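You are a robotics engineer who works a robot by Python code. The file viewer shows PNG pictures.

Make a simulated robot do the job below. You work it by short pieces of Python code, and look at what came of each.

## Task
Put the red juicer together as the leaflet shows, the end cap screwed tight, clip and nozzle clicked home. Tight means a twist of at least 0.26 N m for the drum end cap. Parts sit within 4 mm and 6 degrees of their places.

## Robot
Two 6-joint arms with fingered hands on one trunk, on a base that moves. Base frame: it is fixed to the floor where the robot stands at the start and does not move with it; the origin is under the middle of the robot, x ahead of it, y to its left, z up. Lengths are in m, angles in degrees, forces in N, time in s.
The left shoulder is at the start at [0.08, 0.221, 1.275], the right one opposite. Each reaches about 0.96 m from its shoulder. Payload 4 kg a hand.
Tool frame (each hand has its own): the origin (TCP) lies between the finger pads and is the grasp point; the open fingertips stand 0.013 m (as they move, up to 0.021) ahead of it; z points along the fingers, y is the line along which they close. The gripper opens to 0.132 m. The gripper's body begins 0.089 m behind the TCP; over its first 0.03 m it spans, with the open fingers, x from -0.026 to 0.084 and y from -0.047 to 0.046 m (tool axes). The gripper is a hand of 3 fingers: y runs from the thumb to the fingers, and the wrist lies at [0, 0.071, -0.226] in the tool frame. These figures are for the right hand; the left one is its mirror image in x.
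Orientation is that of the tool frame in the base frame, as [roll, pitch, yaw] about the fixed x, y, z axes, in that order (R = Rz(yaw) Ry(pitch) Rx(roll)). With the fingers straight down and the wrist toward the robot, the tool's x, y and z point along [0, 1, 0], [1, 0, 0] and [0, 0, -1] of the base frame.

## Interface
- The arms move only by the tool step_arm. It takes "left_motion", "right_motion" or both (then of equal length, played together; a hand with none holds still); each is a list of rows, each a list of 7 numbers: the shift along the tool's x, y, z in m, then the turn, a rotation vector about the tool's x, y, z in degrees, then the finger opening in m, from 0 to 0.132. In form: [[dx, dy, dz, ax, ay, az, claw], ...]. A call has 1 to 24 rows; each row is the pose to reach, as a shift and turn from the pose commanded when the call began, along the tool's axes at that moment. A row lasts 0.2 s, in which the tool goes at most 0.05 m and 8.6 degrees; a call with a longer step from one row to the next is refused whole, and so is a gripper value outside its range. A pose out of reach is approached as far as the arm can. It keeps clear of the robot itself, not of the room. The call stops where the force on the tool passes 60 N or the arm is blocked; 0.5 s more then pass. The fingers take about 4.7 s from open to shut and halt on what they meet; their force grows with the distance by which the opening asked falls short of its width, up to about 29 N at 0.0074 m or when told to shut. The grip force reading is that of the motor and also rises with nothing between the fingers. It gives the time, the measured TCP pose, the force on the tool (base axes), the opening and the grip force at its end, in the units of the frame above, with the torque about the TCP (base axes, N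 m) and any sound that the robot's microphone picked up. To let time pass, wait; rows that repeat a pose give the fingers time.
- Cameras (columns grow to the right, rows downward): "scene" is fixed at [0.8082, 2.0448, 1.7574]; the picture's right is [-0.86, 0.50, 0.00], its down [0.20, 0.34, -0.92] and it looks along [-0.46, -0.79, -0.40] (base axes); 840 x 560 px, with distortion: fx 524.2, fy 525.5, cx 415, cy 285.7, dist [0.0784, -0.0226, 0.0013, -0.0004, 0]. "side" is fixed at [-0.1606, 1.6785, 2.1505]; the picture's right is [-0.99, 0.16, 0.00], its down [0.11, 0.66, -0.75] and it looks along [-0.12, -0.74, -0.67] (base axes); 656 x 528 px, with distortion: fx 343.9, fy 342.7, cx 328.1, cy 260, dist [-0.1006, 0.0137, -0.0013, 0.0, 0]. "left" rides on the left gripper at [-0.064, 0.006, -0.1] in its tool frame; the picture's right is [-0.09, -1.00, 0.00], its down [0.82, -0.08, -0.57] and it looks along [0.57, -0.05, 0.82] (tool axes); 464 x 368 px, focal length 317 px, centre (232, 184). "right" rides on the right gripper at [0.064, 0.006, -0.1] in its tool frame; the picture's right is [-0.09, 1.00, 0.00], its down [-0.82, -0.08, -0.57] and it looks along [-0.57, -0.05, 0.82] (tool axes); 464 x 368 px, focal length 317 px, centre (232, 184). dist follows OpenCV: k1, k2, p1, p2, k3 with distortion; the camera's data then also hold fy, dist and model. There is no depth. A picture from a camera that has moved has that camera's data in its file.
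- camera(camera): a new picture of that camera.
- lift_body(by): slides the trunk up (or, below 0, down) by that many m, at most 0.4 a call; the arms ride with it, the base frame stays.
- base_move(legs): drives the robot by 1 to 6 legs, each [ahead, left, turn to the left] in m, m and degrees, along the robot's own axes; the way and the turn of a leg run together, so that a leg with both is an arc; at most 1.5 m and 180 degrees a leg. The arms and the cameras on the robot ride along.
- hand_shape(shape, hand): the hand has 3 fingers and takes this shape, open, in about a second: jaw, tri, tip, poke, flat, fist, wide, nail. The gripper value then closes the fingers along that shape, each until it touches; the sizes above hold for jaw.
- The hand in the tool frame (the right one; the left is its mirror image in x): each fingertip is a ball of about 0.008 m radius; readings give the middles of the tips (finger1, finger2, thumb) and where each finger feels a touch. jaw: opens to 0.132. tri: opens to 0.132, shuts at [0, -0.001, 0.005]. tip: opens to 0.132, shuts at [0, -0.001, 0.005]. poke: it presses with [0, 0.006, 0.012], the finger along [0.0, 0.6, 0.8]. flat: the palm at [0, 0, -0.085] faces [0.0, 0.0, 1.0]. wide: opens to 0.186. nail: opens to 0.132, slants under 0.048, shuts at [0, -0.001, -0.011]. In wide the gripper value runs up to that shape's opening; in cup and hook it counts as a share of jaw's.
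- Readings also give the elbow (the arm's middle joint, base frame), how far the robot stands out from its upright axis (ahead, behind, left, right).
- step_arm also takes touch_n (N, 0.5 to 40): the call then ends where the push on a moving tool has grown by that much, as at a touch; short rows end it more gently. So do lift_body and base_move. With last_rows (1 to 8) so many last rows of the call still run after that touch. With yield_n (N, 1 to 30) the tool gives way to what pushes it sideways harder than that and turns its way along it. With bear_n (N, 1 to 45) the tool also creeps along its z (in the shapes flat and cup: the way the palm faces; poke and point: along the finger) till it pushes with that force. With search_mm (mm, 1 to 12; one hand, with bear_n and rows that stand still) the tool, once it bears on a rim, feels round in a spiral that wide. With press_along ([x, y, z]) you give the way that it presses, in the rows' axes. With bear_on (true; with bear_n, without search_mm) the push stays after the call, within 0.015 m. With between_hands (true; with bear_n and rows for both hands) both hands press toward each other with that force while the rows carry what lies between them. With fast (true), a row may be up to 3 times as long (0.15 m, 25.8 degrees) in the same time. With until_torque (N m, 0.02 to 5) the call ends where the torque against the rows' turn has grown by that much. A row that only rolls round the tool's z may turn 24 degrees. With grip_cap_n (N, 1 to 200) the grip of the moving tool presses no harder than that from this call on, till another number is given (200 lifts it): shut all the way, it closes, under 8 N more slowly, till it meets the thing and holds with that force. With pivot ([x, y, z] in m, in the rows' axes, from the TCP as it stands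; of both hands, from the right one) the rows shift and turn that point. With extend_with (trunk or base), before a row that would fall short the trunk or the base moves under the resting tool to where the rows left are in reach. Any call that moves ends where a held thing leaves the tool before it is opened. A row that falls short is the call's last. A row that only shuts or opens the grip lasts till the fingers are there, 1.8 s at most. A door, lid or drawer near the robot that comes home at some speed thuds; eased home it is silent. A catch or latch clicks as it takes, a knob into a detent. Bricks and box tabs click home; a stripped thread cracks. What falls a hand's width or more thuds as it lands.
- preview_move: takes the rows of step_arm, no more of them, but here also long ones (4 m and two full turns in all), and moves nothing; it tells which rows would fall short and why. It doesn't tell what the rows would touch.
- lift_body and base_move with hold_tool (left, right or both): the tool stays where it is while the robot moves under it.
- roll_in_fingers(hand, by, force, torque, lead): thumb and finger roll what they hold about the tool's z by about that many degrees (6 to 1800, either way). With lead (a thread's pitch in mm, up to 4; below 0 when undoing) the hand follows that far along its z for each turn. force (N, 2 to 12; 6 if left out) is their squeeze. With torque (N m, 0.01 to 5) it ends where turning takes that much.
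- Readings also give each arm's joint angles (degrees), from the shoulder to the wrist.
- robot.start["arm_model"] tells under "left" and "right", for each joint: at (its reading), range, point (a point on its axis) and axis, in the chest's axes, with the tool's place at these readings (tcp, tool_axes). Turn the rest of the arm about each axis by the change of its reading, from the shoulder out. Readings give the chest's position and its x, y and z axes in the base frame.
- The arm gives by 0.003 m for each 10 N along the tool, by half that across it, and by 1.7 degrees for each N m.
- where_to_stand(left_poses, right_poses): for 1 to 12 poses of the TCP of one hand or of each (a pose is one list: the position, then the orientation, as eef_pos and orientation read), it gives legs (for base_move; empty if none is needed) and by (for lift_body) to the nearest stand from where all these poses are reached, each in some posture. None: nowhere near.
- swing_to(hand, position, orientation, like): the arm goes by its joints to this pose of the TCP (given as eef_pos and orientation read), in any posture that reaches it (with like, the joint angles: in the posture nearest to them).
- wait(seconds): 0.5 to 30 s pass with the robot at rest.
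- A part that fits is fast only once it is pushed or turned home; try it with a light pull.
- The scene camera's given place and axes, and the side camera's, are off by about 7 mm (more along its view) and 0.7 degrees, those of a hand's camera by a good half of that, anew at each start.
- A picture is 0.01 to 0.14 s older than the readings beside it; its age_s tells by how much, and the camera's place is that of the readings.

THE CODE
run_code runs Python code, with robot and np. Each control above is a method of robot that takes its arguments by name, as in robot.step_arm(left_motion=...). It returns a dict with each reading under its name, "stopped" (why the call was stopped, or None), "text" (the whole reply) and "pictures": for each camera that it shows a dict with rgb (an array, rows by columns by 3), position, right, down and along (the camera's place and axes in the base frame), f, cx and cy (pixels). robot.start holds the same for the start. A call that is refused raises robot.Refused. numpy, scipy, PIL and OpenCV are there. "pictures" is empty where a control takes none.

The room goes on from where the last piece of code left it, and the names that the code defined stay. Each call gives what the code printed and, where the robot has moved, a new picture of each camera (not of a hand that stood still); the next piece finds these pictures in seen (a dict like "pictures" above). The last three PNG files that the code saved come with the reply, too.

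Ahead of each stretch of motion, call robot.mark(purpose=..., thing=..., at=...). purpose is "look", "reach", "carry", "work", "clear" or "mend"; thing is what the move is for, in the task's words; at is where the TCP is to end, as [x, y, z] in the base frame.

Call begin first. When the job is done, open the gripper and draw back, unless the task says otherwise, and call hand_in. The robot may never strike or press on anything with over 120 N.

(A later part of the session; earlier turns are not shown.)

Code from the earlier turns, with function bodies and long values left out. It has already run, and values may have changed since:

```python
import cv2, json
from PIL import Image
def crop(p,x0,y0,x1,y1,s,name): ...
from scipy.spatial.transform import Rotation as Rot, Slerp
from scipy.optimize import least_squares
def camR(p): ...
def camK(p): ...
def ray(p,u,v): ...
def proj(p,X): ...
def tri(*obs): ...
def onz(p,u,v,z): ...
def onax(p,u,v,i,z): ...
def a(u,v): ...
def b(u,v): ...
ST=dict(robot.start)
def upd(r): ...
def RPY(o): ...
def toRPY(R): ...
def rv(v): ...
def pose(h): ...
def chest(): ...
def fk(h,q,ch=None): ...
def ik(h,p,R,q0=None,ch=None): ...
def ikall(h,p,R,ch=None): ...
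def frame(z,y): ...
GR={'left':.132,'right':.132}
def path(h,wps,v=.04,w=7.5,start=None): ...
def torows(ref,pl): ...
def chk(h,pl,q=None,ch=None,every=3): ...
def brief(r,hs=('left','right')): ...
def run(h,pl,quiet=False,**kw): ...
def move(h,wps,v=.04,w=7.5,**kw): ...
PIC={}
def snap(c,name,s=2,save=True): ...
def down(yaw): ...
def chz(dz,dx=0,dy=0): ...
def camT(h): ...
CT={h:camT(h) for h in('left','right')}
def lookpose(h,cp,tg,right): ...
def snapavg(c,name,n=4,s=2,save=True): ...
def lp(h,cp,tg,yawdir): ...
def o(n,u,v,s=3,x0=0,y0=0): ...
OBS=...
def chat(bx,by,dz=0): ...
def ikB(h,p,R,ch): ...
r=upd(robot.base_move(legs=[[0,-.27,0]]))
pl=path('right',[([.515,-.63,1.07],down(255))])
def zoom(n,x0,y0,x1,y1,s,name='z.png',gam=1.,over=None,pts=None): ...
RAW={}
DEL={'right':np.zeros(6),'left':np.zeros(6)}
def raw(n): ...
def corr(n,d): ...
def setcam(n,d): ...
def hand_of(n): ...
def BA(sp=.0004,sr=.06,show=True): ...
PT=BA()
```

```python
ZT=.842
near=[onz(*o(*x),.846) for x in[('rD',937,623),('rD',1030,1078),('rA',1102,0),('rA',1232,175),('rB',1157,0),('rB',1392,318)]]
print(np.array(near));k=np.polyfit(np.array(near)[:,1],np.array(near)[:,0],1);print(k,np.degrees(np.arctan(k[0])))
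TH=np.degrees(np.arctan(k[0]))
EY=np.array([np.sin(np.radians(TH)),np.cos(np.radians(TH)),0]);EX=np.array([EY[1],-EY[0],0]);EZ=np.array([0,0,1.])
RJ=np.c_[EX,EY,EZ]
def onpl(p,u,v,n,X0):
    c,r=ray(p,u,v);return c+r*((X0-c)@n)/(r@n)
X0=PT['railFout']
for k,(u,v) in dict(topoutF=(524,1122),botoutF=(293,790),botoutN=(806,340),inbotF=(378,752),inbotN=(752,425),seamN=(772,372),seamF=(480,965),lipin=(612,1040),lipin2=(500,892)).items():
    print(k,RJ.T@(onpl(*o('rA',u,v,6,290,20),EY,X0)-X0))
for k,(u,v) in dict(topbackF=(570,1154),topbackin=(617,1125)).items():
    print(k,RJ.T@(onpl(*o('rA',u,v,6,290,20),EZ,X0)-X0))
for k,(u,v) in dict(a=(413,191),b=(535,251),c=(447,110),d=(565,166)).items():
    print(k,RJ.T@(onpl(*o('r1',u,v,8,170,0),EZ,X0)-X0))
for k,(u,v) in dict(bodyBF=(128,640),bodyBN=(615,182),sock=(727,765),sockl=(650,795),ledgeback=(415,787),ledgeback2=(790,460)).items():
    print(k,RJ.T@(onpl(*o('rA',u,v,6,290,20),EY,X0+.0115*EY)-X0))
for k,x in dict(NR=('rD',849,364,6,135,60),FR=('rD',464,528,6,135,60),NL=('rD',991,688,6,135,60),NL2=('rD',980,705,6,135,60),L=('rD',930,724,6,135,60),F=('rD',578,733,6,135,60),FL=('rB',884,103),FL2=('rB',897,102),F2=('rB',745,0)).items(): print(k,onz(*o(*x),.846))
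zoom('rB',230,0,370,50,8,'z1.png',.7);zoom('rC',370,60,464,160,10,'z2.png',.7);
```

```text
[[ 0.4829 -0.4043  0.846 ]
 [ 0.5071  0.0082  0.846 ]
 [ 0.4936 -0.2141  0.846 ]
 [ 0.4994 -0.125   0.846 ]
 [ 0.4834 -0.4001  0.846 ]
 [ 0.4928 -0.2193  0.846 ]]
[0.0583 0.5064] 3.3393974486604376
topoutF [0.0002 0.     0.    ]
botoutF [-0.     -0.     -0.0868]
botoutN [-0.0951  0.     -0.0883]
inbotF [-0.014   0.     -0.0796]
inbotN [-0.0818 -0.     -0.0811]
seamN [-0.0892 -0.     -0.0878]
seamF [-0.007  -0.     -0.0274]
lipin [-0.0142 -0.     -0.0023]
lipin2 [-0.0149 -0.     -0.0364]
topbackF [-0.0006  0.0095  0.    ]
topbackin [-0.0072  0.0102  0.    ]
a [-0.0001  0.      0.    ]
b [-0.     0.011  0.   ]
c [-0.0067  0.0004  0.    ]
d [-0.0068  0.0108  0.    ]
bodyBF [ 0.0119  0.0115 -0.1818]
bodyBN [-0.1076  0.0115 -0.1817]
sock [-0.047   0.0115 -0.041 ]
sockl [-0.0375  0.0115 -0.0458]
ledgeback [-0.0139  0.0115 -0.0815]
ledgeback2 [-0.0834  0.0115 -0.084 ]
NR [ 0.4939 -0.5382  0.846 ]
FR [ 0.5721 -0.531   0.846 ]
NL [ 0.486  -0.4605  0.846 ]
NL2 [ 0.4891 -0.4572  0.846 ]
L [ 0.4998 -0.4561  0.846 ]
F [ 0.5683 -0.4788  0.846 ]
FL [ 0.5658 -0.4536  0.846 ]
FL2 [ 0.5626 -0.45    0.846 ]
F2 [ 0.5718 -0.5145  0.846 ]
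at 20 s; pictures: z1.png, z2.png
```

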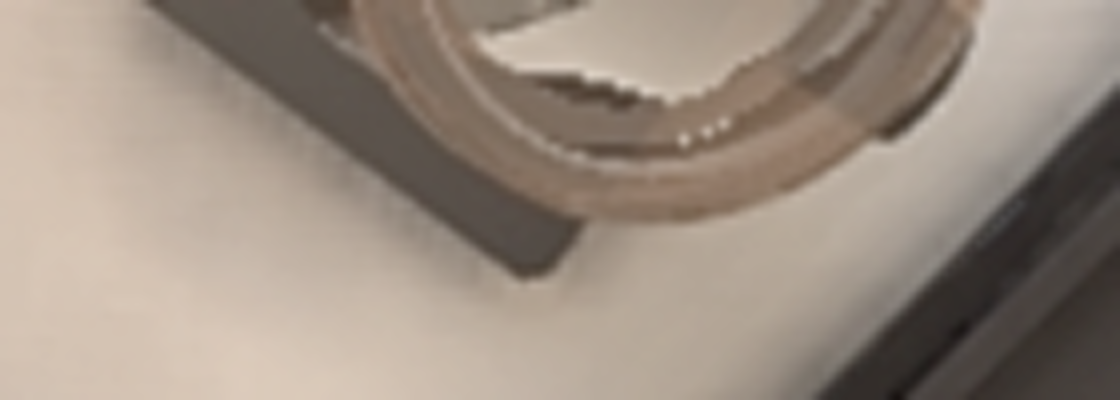

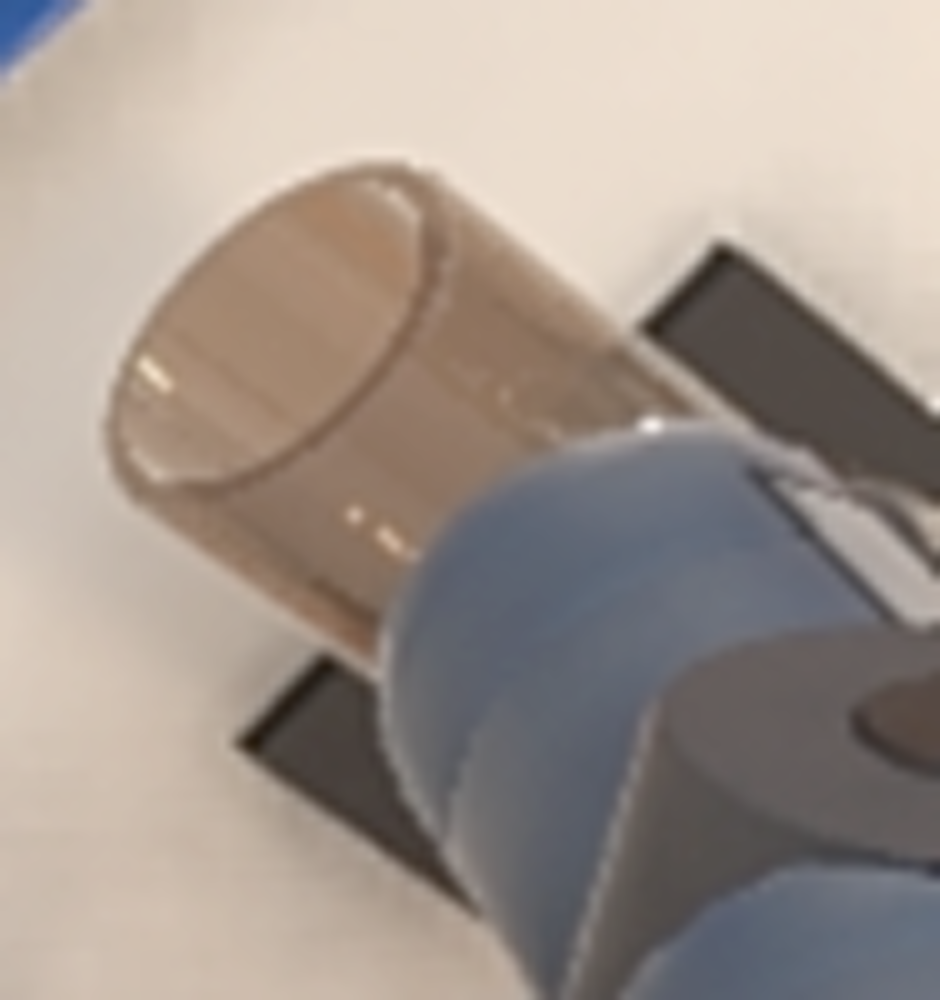

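```python
def circ(c,n,r,N=64):
    n=np.array(n,float);n/=np.linalg.norm(n);a=np.cross(n,[1,0,0] if abs(n[0])<.8 else [0,1,0]);a/=np.linalg.norm(a);b=np.cross(n,a)
    t=np.linspace(0,2*np.pi,N+1)[:,None];return np.array(c)+r*(a*np.cos(t)+b*np.sin(t))
def fitcirc(obs,n,c0,r0,fix=None):
    n=np.array(n,float);n/=np.linalg.norm(n)
    def f(x):
        r=[(np.linalg.norm(onpl(*ob,n,x[:3])-x[:3])-x[3])*1000 for ob in obs]
        return np.r_[r,fix(x) if fix else []]
    s=least_squares(f,np.r_[c0,r0]);return s.x[:3],s.x[3],s.fun.round(1)
def oo(n,pts,s,x0=0,y0=0): return [o(n,u,v,s,x0,y0) for u,v in pts]
ang=5.4;DC=np.array([np.sin(np.radians(ang)),-np.cos(np.radians(ang)),0]);DX=np.array([-DC[1],DC[0],0])
obs=oo('rD',[(324,238),(370,180),(450,125),(540,96),(574,112),(530,170),(450,222),(360,255)],6,135,60)+oo('rC',[(108,430),(150,320),(250,213),(370,160),(440,230),(400,340),(300,445),(180,498)],10,370,60)
print(fitcirc(obs,DC,[.54,-.6,.89],.02))
DB=np.array([.529,-.4945,ZT])
obs=oo('rD',[(565,900),(590,1000),(680,1065),(780,1083),(880,1058),(960,990),(987,910)],6,135,60)+oo('rB',[(350,0),(400,100),(520,190),(650,222),(800,185),(930,80),(980,0)],8,230,0)
c,r,e=fitcirc(obs,EZ,[.53,-.5,.94],.03);print(c,r,e)
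sq=np.array([DB+.004*EZ+.04*(i*DC+j*DX) for i,j in[(1,1),(1,-1),(-1,-1),(-1,1),(1,1)]])
zoom('rD',135,60,335,260,6,'z1.png',.7,over=[sq,circ(c,EZ,r),circ(c-.012*EZ,EZ,r),circ(c,EZ,.024),circ(DB+.004*EZ,EZ,.027)]);
```

```text
(array([ 0.54  , -0.6088,  0.8925]), np.float64(0.020808259484100613), array([-0.3,  0.4,  3.2,  0.8, -0.3,  1.4,  2.4,  1.8, -0.9, -1.6, -1.2, -0.5, -1.4, -1.7, -1.5, -0.7]))
[ 0.5292 -0.4951  0.9402] 0.03374548812231707 [-1.  -1.2 -0.6  0.8  0.8 -0.  -0.4  1.2  1.1 -0.2 -0.   0.2  0.1 -0.6]
at 20 s; pictures: z1.png
```

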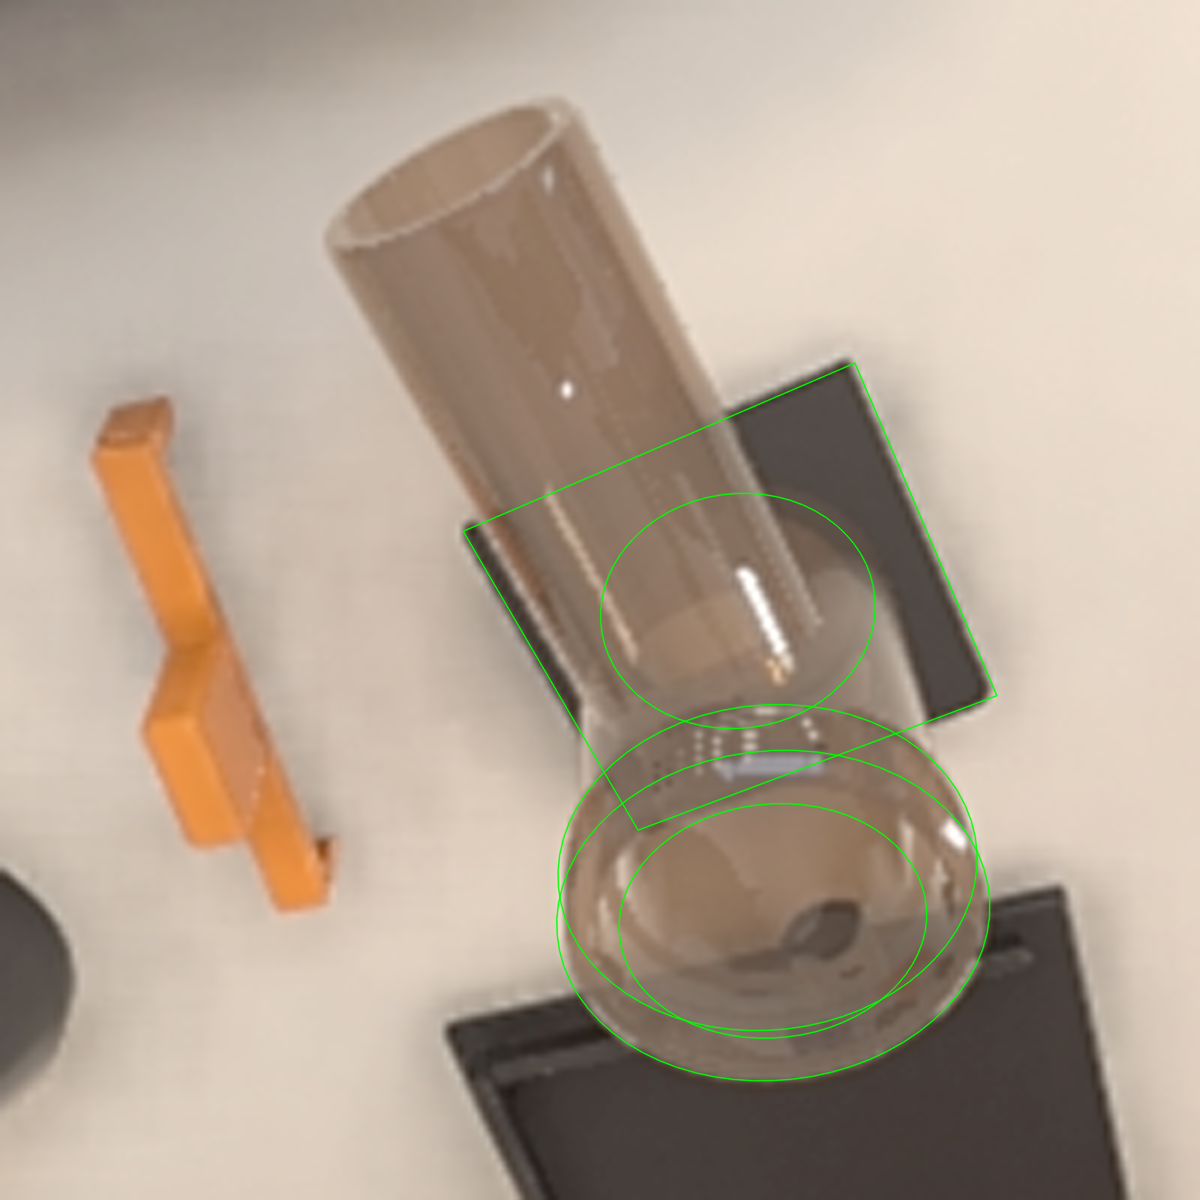

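```python
SL=X0-.0478*EX+.011*EY;SL[2]=.9975;print('slot axis point on face',SL)
RD0=np.c_[np.cross(-EZ,DC),-EZ,DC]   # drum frame now: columns become EX,EY,EZ when mounted
print(RD0)
def grip_d(phi):
    s,c=np.sin(np.radians(phi)),np.cos(np.radians(phi))
    Rg=frame([s,c,0],[c,-s,0]);return np.array([0,-.049,.063])-.004*Rg[:,2],Rg
for phi in(15,25,35):
    pg,Rg=grip_d(phi)
    print(phi,DB+RD0@pg,ikB('right',DB+RD0@pg,RD0@Rg,chest()),[ (dz,ikB('right',SL+RJ@pg+h*EZ,RJ@Rg,chz(dz))) for dz in(0,-.1,-.15) for h in(.1,0)])
```

```text
slot axis point on face [ 0.5687 -0.1599  0.9975]
[[-0.9956 -0.      0.0941]
 [-0.0941 -0.     -0.9956]
 [ 0.     -1.      0.    ]]
15 [ 0.536  -0.5571  0.8949] [[-17, 13, 0, 73, -5, -62, -167]] [(0, [[-27, 26, 0, 60, 90, -85, -4]]), (0, [[-27, 42, 0, 12, 93, -86, -36]]), (-0.1, [[-27, 25, 0, 78, 89, -85, 13]]), (-0.1, [[-27, 26, 0, 60, 90, -85, -4]]), (-0.15, [[-27, 27, 0, 84, 88, -85, 21]]), (-0.15, [[-27, 25, 0, 70, 90, -85, 5]])]
25 [ 0.5366 -0.5571  0.8946] [[-16, 21, 0, 62, -3, -68, -169]] [(0, [[-29, 19, 0, 70, 90, -72, -1]]), (0, [[-29, 26, 0, 42, 97, -74, -23]]), (-0.1, [[-29, 20, 0, 86, 85, -73, 17]]), (-0.1, [[-29, 19, 0, 70, 90, -72, -1]]), (-0.15, [[-29, 21, 0, 92, 83, -74, 24]]), (-0.15, [[-29, 19, 0, 79, 88, -72, 8]])]
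35 [ 0.5372 -0.557   0.8943] [[-15, 30, 0, 46, -1, -71, -170]] [(0, [[-33, 14, 0, 77, 89, -59, 2]]), (0, [[-33, 19, 0, 53, 101, -60, -21]]), (-0.1, [[-33, 15, 0, 92, 80, -60, 21]]), (-0.1, [[-33, 14, 0, 77, 89, -59, 2]]), (-0.15, [[-33, 17, 0, 98, 75, -62, 29]]), (-0.15, [[-33, 14, 0, 85, 84, -59, 11]])]
at 20 s; pictures: none, as the robot has not moved
```

```python
def look(c,name,n=4,s=3,save=True):
    RAW.pop(name,None);p=snapavg(c,name,n,s,save)
    if c in DEL: raw(name);setcam(name,DEL[c])
    return p
def prev(h,pl):
    k=max(1,int(np.ceil(len(pl)/24)));c=pl[k-1::k]
    if c[-1] is not pl[-1]: c=c[:23]+[pl[-1]]
    print(robot.preview_move(**{h+'_motion':torows(pose(h),c)})['text'])
pg,Rg=grip_d(25);Pk=DB+RD0@pg;Rk=RD0@Rg
pre=Pk-.075*Rk[:,2]
prev('right',path('right',[(pre,Rk,.085),(Pk,Rk)]))
robot.mark(purpose='reach',thing='drum',at=Pk.tolist())
move('right',[(pre,Rk,.085)],v=.025,w=5)
look('right','rE',save=False)
CH=DB+.049*EZ
zoom('rE',0,0,464,368,3,'z1.png',.8,over=[sq,circ(c,EZ,r),circ(CH+.114*DC,DC,.021),circ(CH+.063*DC,DC,.021)]);
```

```text
every row is in reach
right fingertips at the last pose, as now bent (base frame): [[0.47, -0.576, 0.922], [0.468, -0.552, 0.922], [0.604, -0.551, 0.86]]
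t 22.1 stopped: None
right eef_pos=[0.5701, -0.5568, 0.9644] orientation=[155.0, -0.1, -84.8] wrist_force=[-0.4, 0.2, 0.0] moment=[0.02, 0.02, -0.01] width=0.0857 grip_force=0.1 joint angles=[-14.9, 24.6, 0.0, 68.5, -2.7, -78.1, -170.1]
   right joints allow a turn about the tool's z of : [90.0, 0.0]
at 22 s; pictures: scene, right, side, z1.png
```

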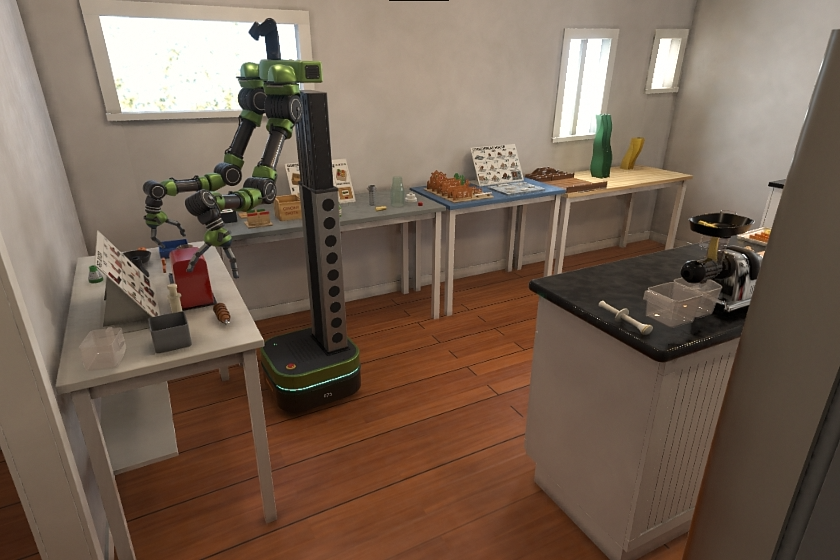

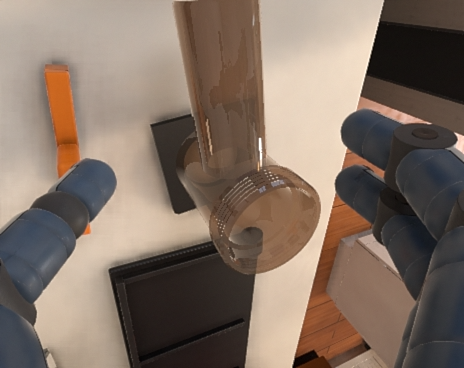

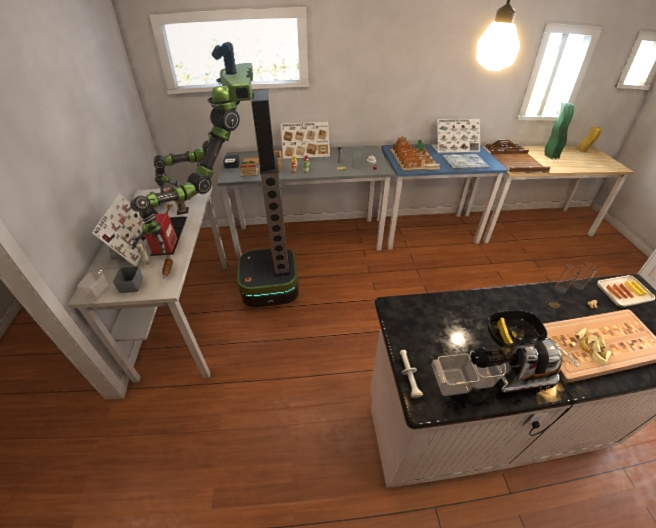

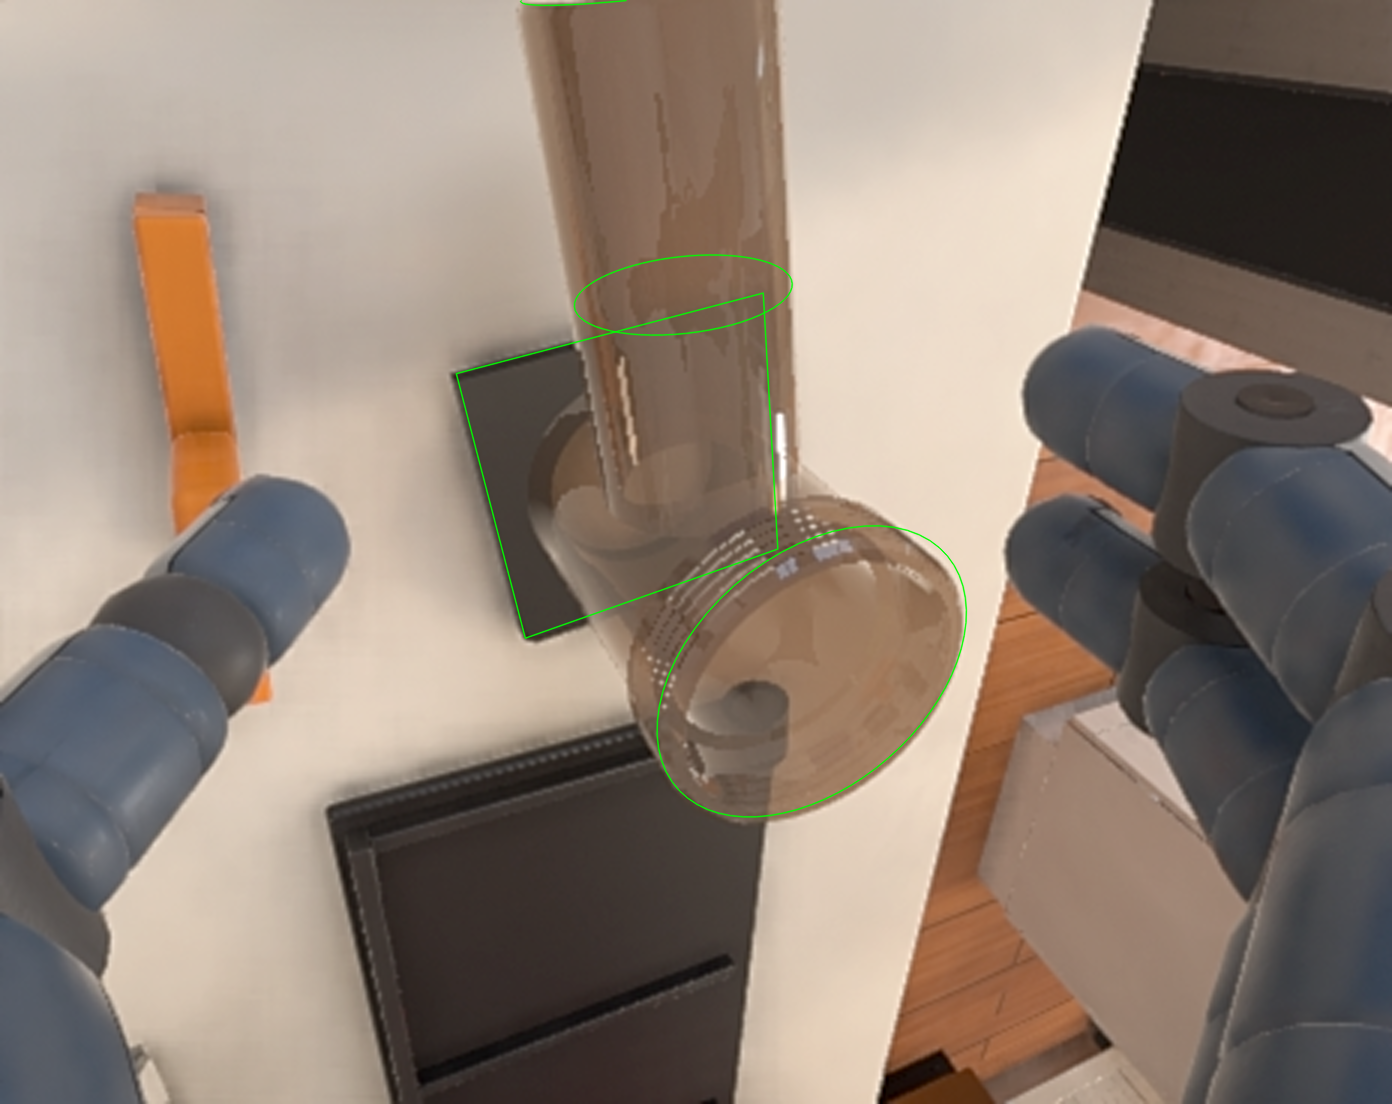

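```python
print(ST['right_fingertips'])
move('right',[(Pk,Rk,.058)],v=.015)
look('right','rF0',n=2,save=False)
def grip(h,g,n=2,**kw):
    r=upd(robot.step_arm(**{h+'_motion':[[0,0,0,0,0,0,g]]*n},**kw));GR[h]=g;brief(r,(h,));print(r[h+'_fingertips']);return r
grip('right',0.0,2)
look('right','rF',save=False)
zoom('rF',0,0,464,368,3,'z1.png',.8,over=[sq,circ(c,EZ,r),circ(CH+.063*DC,DC,.021)]);
```

```text
[[0.0122, 0.0501, 0.0056], [-0.0119, 0.0497, 0.0057], [0.0, -0.0522, 0.0039]]
t 23.9 stopped: None
right eef_pos=[0.5364, -0.555, 0.8939] orientation=[155.1, 0.1, -84.6] wrist_force=[0.1, 0.2, -0.1] moment=[-0.02, -0.02, 0.0] width=0.0576 grip_force=0.0 joint angles=[-15.9, 20.4, 0.0, 62.9, -2.8, -68.3, -169.0]
   right joints allow a turn about the tool's z of : [80.0, 0.0]
t 25.7 stopped: None
right eef_pos=[0.5364, -0.5551, 0.8939] orientation=[155.2, 0.1, -84.6] wrist_force=[-0.6, -0.6, -0.6] moment=[-0.01, 0.0, -0.01] width=0.038 grip_force=28.5 joint angles=[-15.9, 20.4, 0.0, 63.0, -2.7, -68.3, -169.0]
   left_mean force : [-0.02, -0.08, 0.14]
   right_mean force : [0.11, 0.14, 0.03]
   right_touch : [[0.0129, 0.0225, 0.0046], [-0.0117, 0.0219, 0.0039], [-0.0003, -0.0199, 0.0048]]
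   right joints allow a turn about the tool's z of : [80.0, 0.0]
[[0.0119, 0.0271, 0.0043], [-0.0116, 0.0276, 0.0055], [0.0003, -0.027, 0.0025]]
at 26 s; pictures: scene, right, side, z1.png
```

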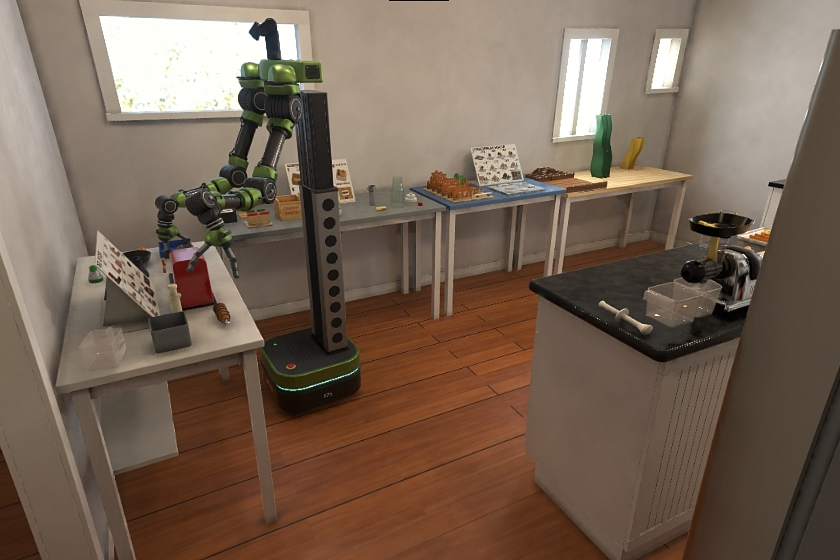

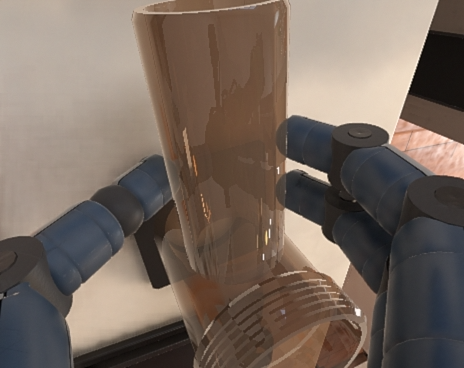

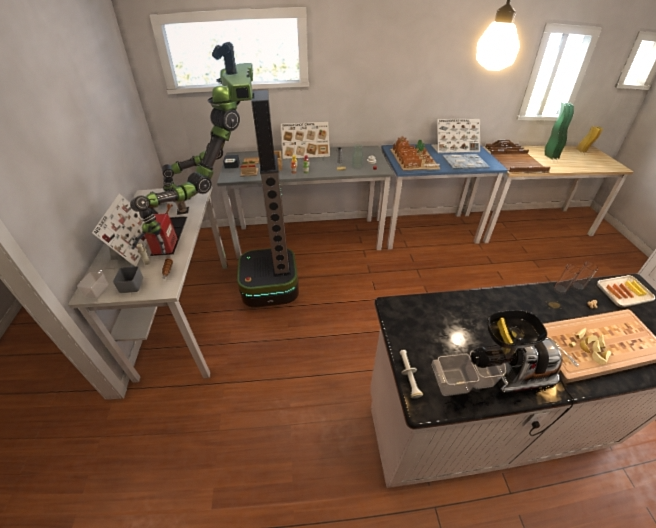

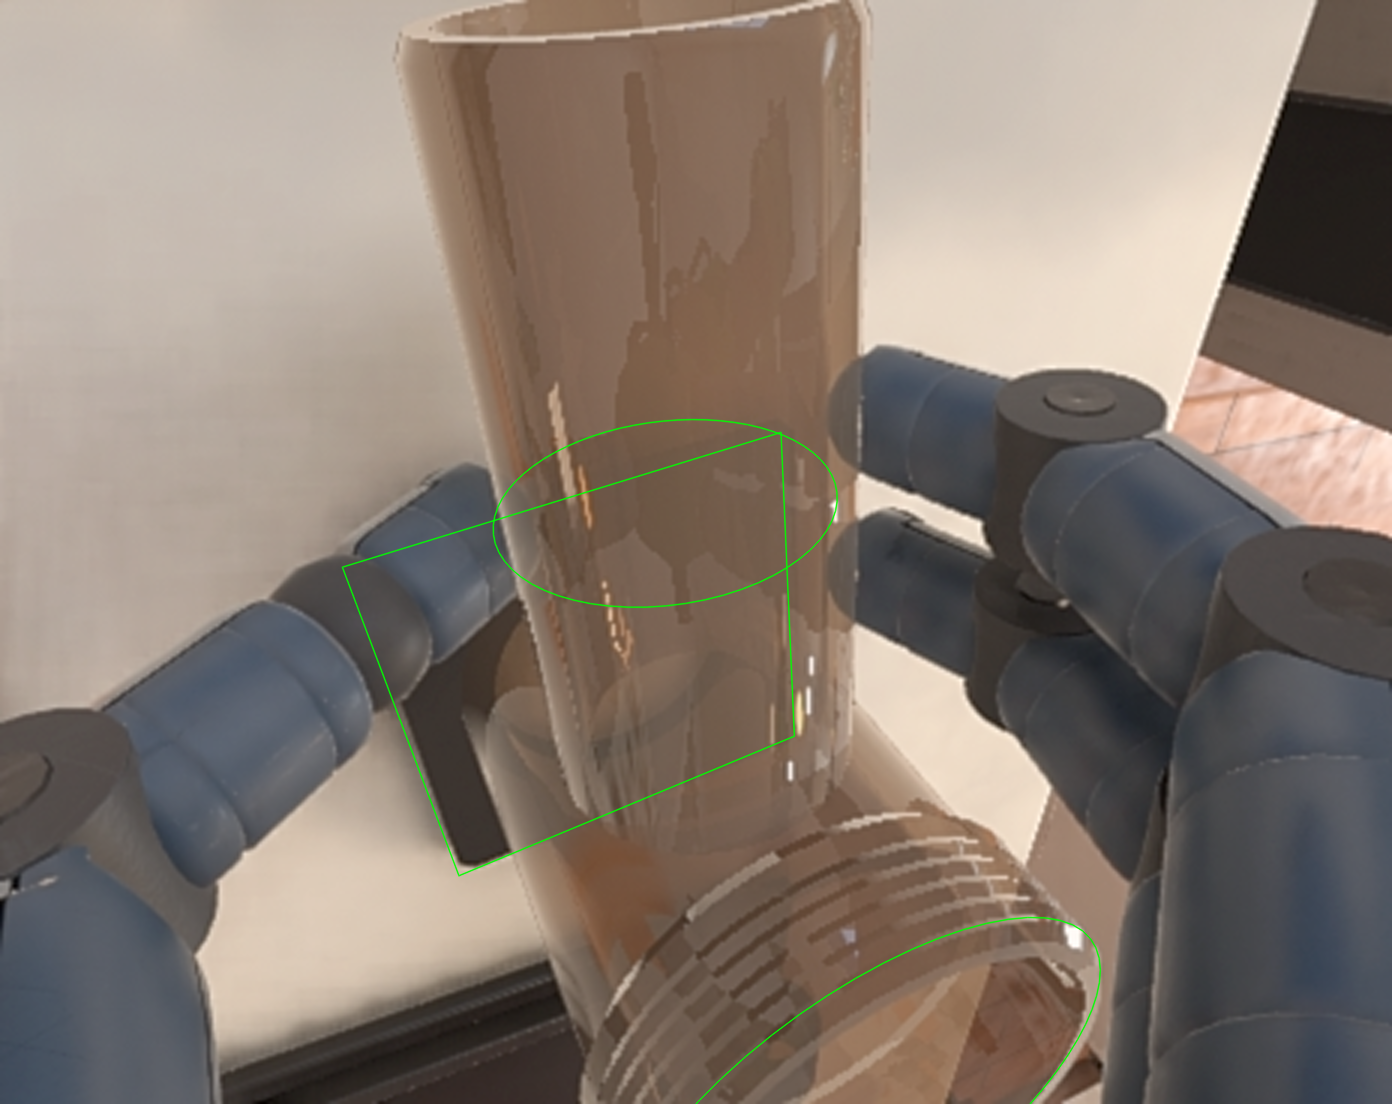

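```python
tp,tR=pose('right')
HD=(tR.T@(DB-tp),tR.T@RD0)   # drum in tool
def tool_for(H,p,R): Rt=R@H[1].T;return np.array(p)-Rt@H[0],Rt
def jpath(h,a,b,qa=None,qb=None,g=None,v=.042,w=7.8,ch=None,lift=0.):
    qa,ea=ik(h,a[0],a[1],qa,ch);qb,eb=ik(h,b[0],b[1],qa if qb is None else qb,ch);assert ea<1 and eb<1,(qa,ea,qb,eb)
    N=300;fs=[fk(h,qa+(qb-qa)*t,ch)[:2] for t in np.linspace(0,1,N+1)]
    fs=[(p+lift*np.sin(np.pi*i/N)*EZ,R) for i,(p,R) in enumerate(fs)]
    return resample(fs,GR[h] if g is None else g,v,w)
def resample(fs,g,v=.042,w=7.8):
    s=np.r_[0,np.cumsum([max(np.linalg.norm(b[0]-a[0])/v,np.degrees(Rot.from_matrix(a[1].T@b[1]).magnitude())/w) for a,b in zip(fs,fs[1:])])]
    n=int(np.ceil(s[-1]));return [(*fs[int(np.argmin(np.abs(s-s[-1]*i/n)))],g) for i in range(1,n+1)]
a_=(tp+.08*EZ,tR);b_=tool_for(HD,SL-.10*EY+.075*EZ-.03*EX,RJ)
pl=path('right',[a_],v=.02)+jpath('right',a_,b_,qb=[-29,19,0,70,90,-72,0])
chk('right',pl,every=2)
for p_,R_,g in pl[::2]: print((p_+R_@HD[0]).round(3),R_[:,2].round(2))
```

```text
0 [ 0.536 -0.555  0.914] [ -16.   20.    0.   66.   -3.  -72. -169.] err0.0 dq3 elb [ 0.24 -0.65  1.21] wr [ 0.57 -0.55  1.15]
2 [ 0.536 -0.555  0.954] [ -16.   20.    0.   74.   -3.  -79. -169.] err0.0 dq4 elb [ 0.24 -0.65  1.2 ] wr [ 0.57 -0.55  1.19]
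4 [ 0.528 -0.532  0.973] [ -16.   19.    0.   77.    1.  -82. -163.] err0.0 dq6 elb [ 0.23 -0.65  1.2 ] wr [ 0.56 -0.55  1.21]
6 [ 0.513 -0.485  0.976] [ -16.   18.    0.   78.    8.  -82. -150.] err0.0 dq6 elb [ 0.23 -0.65  1.2 ] wr [ 0.56 -0.55  1.2 ]
8 [ 0.502 -0.442  0.989] [ -17.   17.    0.   78.   15.  -82. -138.] err0.0 dq6 elb [ 0.22 -0.65  1.2 ] wr [ 0.55 -0.55  1.19]
10 [ 0.496 -0.405  1.006] [ -17.   17.    0.   78.   22.  -82. -125.] err0.0 dq6 elb [ 0.22 -0.65  1.2 ] wr [ 0.55 -0.55  1.19]
12 [ 0.494 -0.373  1.029] [ -17.   16.    0.   79.   29.  -82. -112.] err0.0 dq6 elb [ 0.21 -0.65  1.19] wr [ 0.54 -0.55  1.18]
14 [ 0.495 -0.349  1.052] [ -18.   15.    0.   79.   36.  -82. -100.] err0.0 dq6 elb [ 0.21 -0.65  1.19] wr [ 0.53 -0.55  1.18]
16 [ 0.5   -0.331  1.074] [-18.  14.   0.  79.  43. -82. -88.] err0.0 dq6 elb [ 0.2  -0.65  1.19] wr [ 0.53 -0.55  1.17]
18 [ 0.508 -0.319  1.096] [-18.  13.   0.  79.  50. -82. -75.] err0.0 dq6 elb [ 0.2  -0.65  1.19] wr [ 0.52 -0.54  1.16]
20 [ 0.516 -0.312  1.112] [-19.  12.   0.  80.  56. -82. -62.] err0.0 dq6 elb [ 0.19 -0.65  1.19] wr [ 0.52 -0.54  1.16]
22 [ 0.524 -0.309  1.124] [-19.  11.   0.  80.  63. -82. -50.] err0.0 dq6 elb [ 0.18 -0.65  1.18] wr [ 0.51 -0.54  1.15]
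24 [ 0.53  -0.309  1.132] [-19.  10.   0.  80.  70. -82. -38.] err0.0 dq6 elb [ 0.18 -0.66  1.18] wr [ 0.5  -0.54  1.15]
26 [ 0.533 -0.309  1.135] [-20.  10.   0.  80.  76. -82. -26.] err0.0 dq6 elb [ 0.17 -0.66  1.18] wr [ 0.5  -0.54  1.14]
28 [ 0.533 -0.31   1.135] [-20.   9.   0.  81.  83. -82. -13.] err0.0 dq6 elb [ 0.17 -0.66  1.18] wr [ 0.49 -0.54  1.14]
30 [ 0.528 -0.31   1.134] [-20.   8.   0.  81.  90. -82.  -1.] err0.0 dq6 elb [ 0.16 -0.66  1.18] wr [ 0.48 -0.54  1.13]
[ 0.529 -0.494  0.862] [-0.42 -0.04 -0.91]
[ 0.529 -0.494  0.902] [-0.42 -0.04 -0.91]
[ 0.525 -0.467  0.926] [-0.44  0.08 -0.89]
[ 0.521 -0.414  0.941] [-0.47  0.31 -0.83]
[ 0.521 -0.368  0.963] [-0.46  0.52 -0.72]
[ 0.526 -0.333  0.987] [-0.43  0.69 -0.58]
[ 0.534 -0.305  1.014] [-0.37  0.83 -0.42]
[ 0.544 -0.286  1.037] [-0.28  0.92 -0.26]
[ 0.555 -0.275  1.057] [-0.17  0.98 -0.12]
[ 0.565 -0.269  1.071] [-0.04  1.    0.01]
[ 0.573 -0.266  1.08 ] [0.09 0.99 0.09]
[ 0.576 -0.266  1.082] [0.21 0.97 0.13]
[ 0.575 -0.265  1.081] [0.32 0.94 0.14]
[ 0.567 -0.264  1.078] [0.4  0.91 0.11]
[ 0.553 -0.262  1.074] [0.46 0.89 0.06]
[ 0.533 -0.258  1.072] [ 0.47  0.88 -0.  ]
at 26 s; pictures: none, as the robot has not moved
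```

```python
def simcam(n,tool):
    p=dict(PIC[n]);tp,tR=p['tool'];M=tool[1]@tR.T
    p['position']=tool[0]+M@(p['position']-tp)
    for k in('right','down','along'): p[k]=M@p[k]
    return p
def J(x,y,z): return SL+RJ@np.array([x,y,z])
def rails():
    L=[np.array([J(-.048,-.011,.04),J(-.048,-.011,-.047),J(.048,-.011,-.047),J(.048,-.011,.04)]),np.array([J(-.034,-.011,.04),J(-.034,-.011,-.04),J(.034,-.011,-.04),J(.034,-.011,.04)])]
    for s in(-1,1): L.append(np.array([J(s*.048,0,.04),J(s*.048,-.011,.04),J(s*.041,-.011,.04),J(s*.041,0,.04),J(s*.048,0,.04)]))
    return L
ims=[zoom(simcam('rF',tool_for(HD,J(*d),RJ)),0,0,464,368,1,None,over=rails()) for d in[(.015,-.11,.04),(.01,-.06,.07),(0,-.015,.092),(0,0,.085)]]
Image.fromarray(np.vstack([np.hstack(ims[:2]),np.hstack(ims[2:])])).save('z1.png')
```

```text
at 26 s; pictures: z1.png
```

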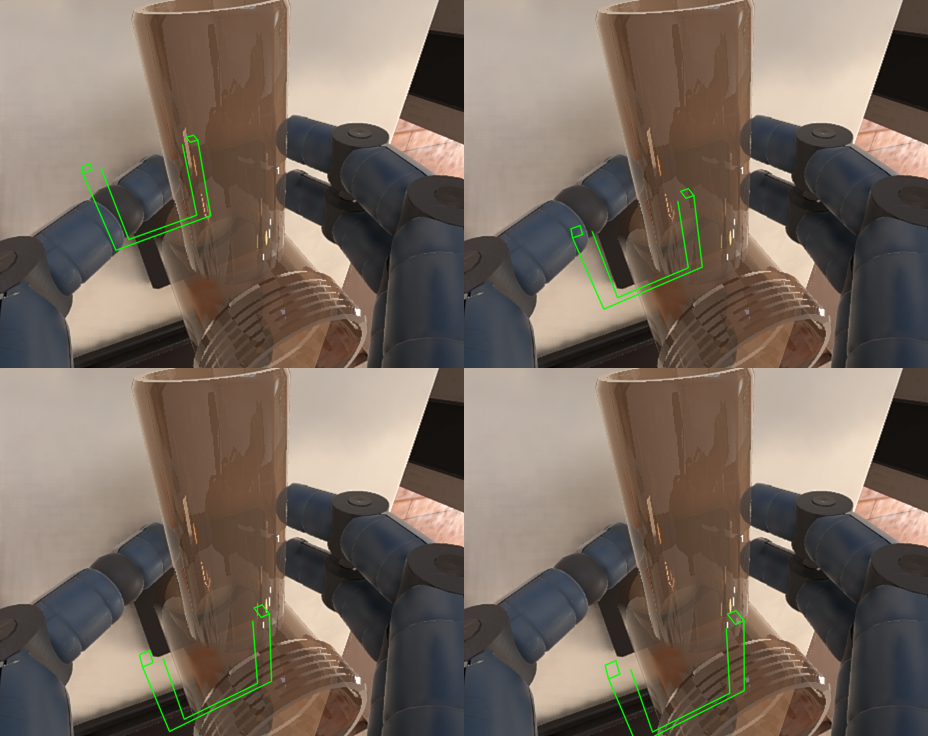

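```python
b_=tool_for(HD,J(.005,-.055,.08),RJ)
pl=path('right',[a_],v=.02)+jpath('right',a_,b_,qb=[-29,19,0,70,90,-72,0])
robot.mark(purpose='carry',thing='drum',at=tool_for(HD,J(0,0,0),RJ)[0].tolist())
r=run('right',pl[:15]);look('right','rG',3,save=False)
if not r['stopped']:
    run('right',pl[15:]);look('right','rH',save=False)
    zoom('rH',0,0,464,368,3,'z2.png',.7,over=rails())
zoom('rG',0,0,464,368,3,'z1.png',.7,over=rails());
```

```text
t 29.3 stopped: None
right eef_pos=[0.5085, -0.3284, 1.0579] orientation=[104.6, 15.9, -158.7] wrist_force=[0.1, 0.1, -2.0] moment=[-0.06, 0.06, 0.02] width=0.038 grip_force=28.5 joint angles=[-19.2, 17.4, 0.0, 76.0, 36.5, -81.2, -99.1]
   right_touch : [[0.0118, 0.0222, 0.0039], [-0.0112, 0.0214, 0.0039], [-0.0002, -0.0204, 0.0044]]
   right joints allow a turn about the tool's z of : [80.0, -60.0]
t 33.1 stopped: None
right eef_pos=[0.5666, -0.2666, 1.1385] orientation=[4.8, -89.8, -123.0] wrist_force=[0.4, 0.0, -1.3] moment=[0.0, 0.0, 0.0] width=0.038 grip_force=28.9 joint angles=[-23.4, 15.7, 0.0, 71.5, 90.8, -78.5, -3.2]
   right_touch : [[0.0115, 0.0223, 0.0041], [-0.0108, 0.021, 0.0039], [0.0, -0.0198, 0.0039]]
   right joints allow a turn about the tool's z of : [100.0, -170.0]
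at 33 s; pictures: scene, right, side, z2.png, z1.png
```

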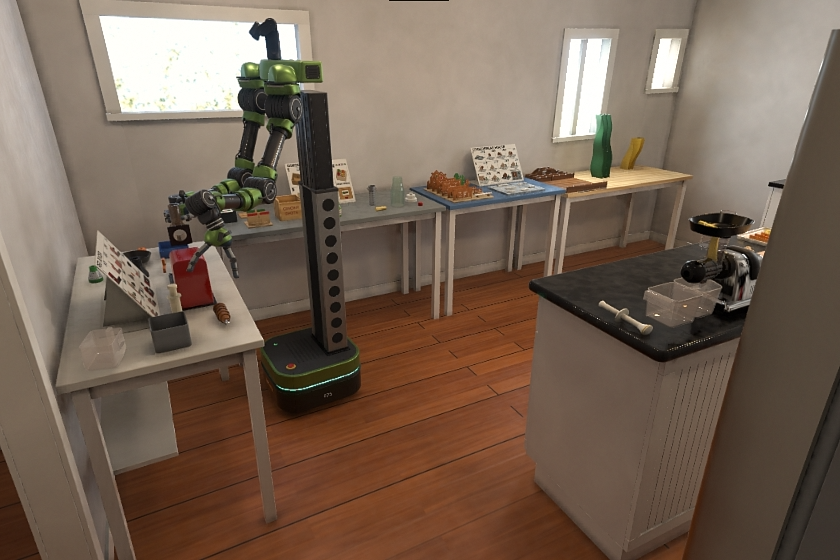

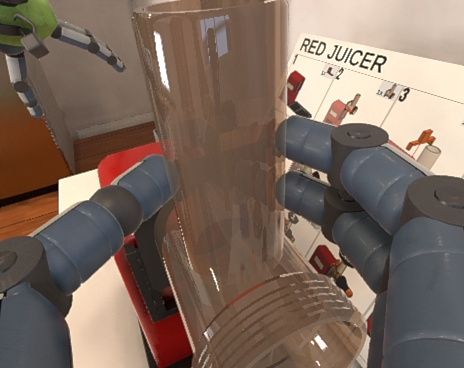

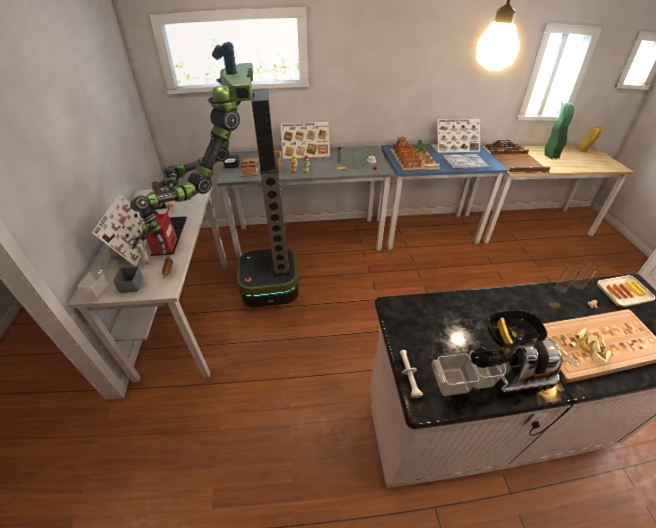

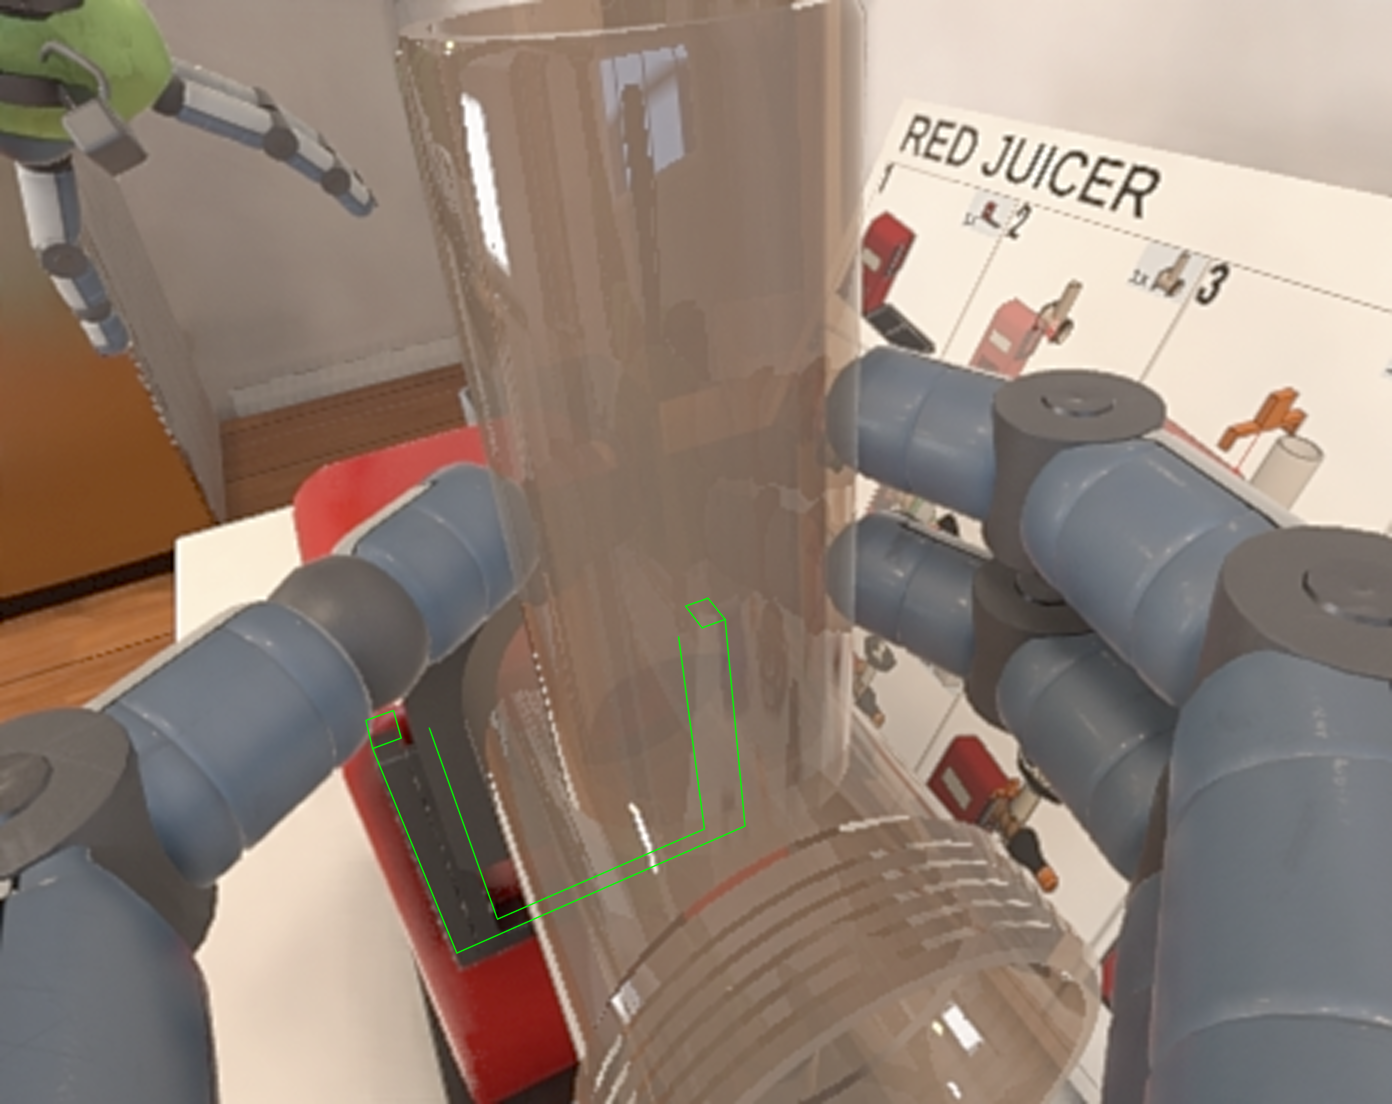

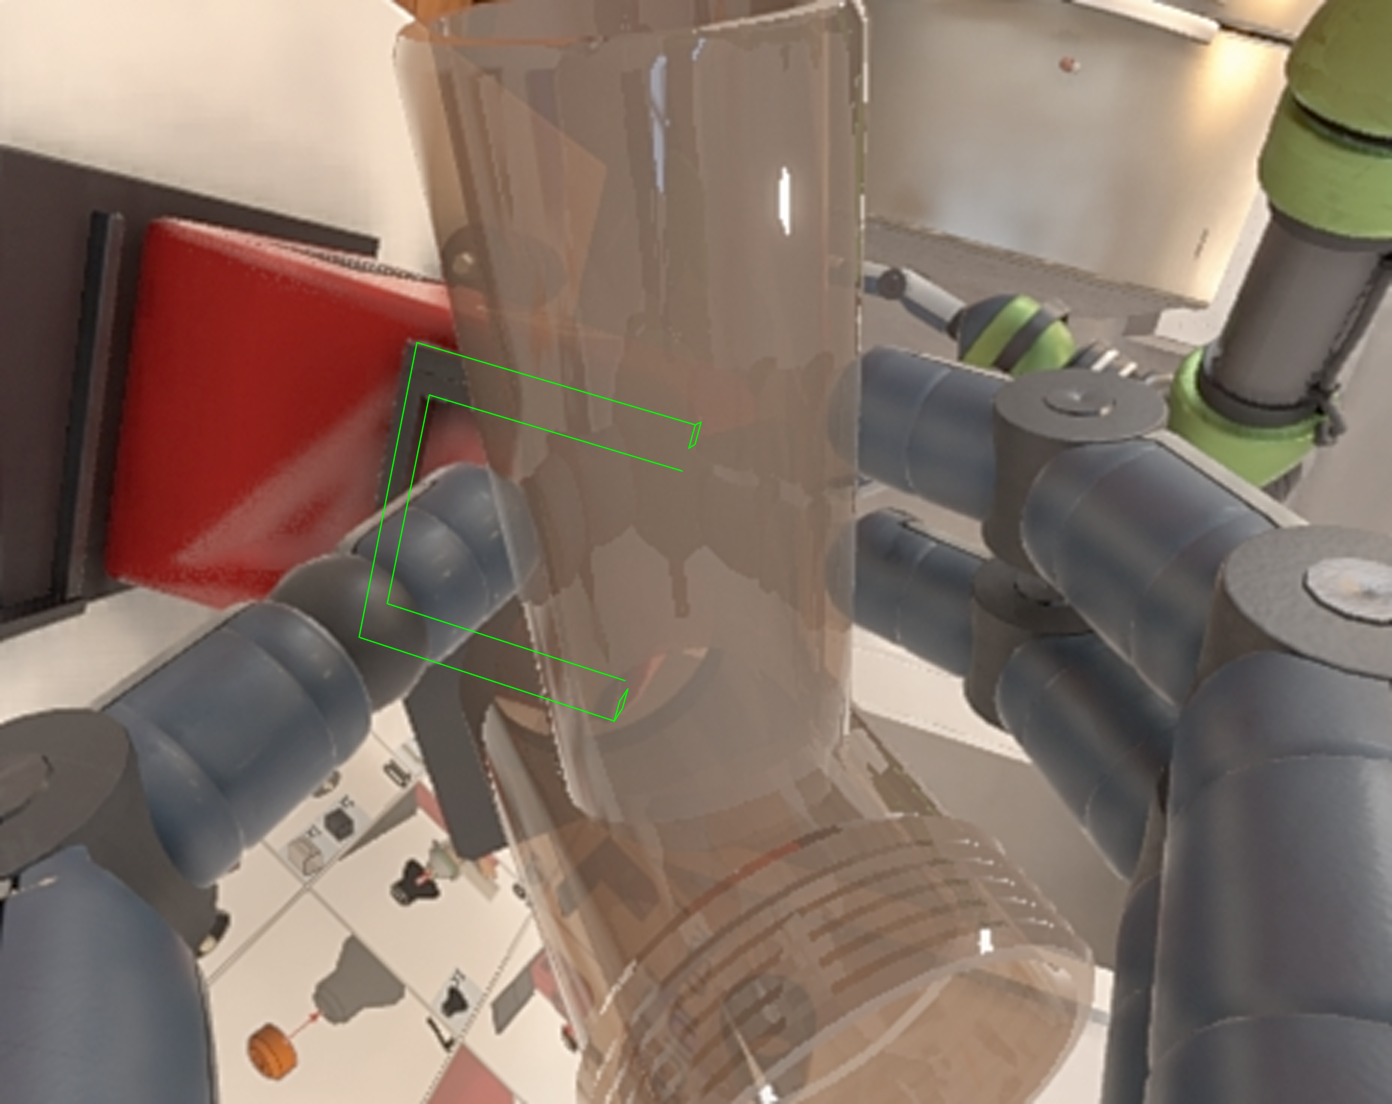

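```python
zoom('rH',105,215,205,368,8,'z1.png',.5)
zoom('rG',15,60,175,215,7,'z2.png',.5)
Image.fromarray(np.hstack([zoom(n,125,225,185,300,7,None,.6) for n in('rF0','rF','rG','rH')])).save('z3.png')
```

```text
at 33 s; pictures: z1.png, z2.png, z3.png
```

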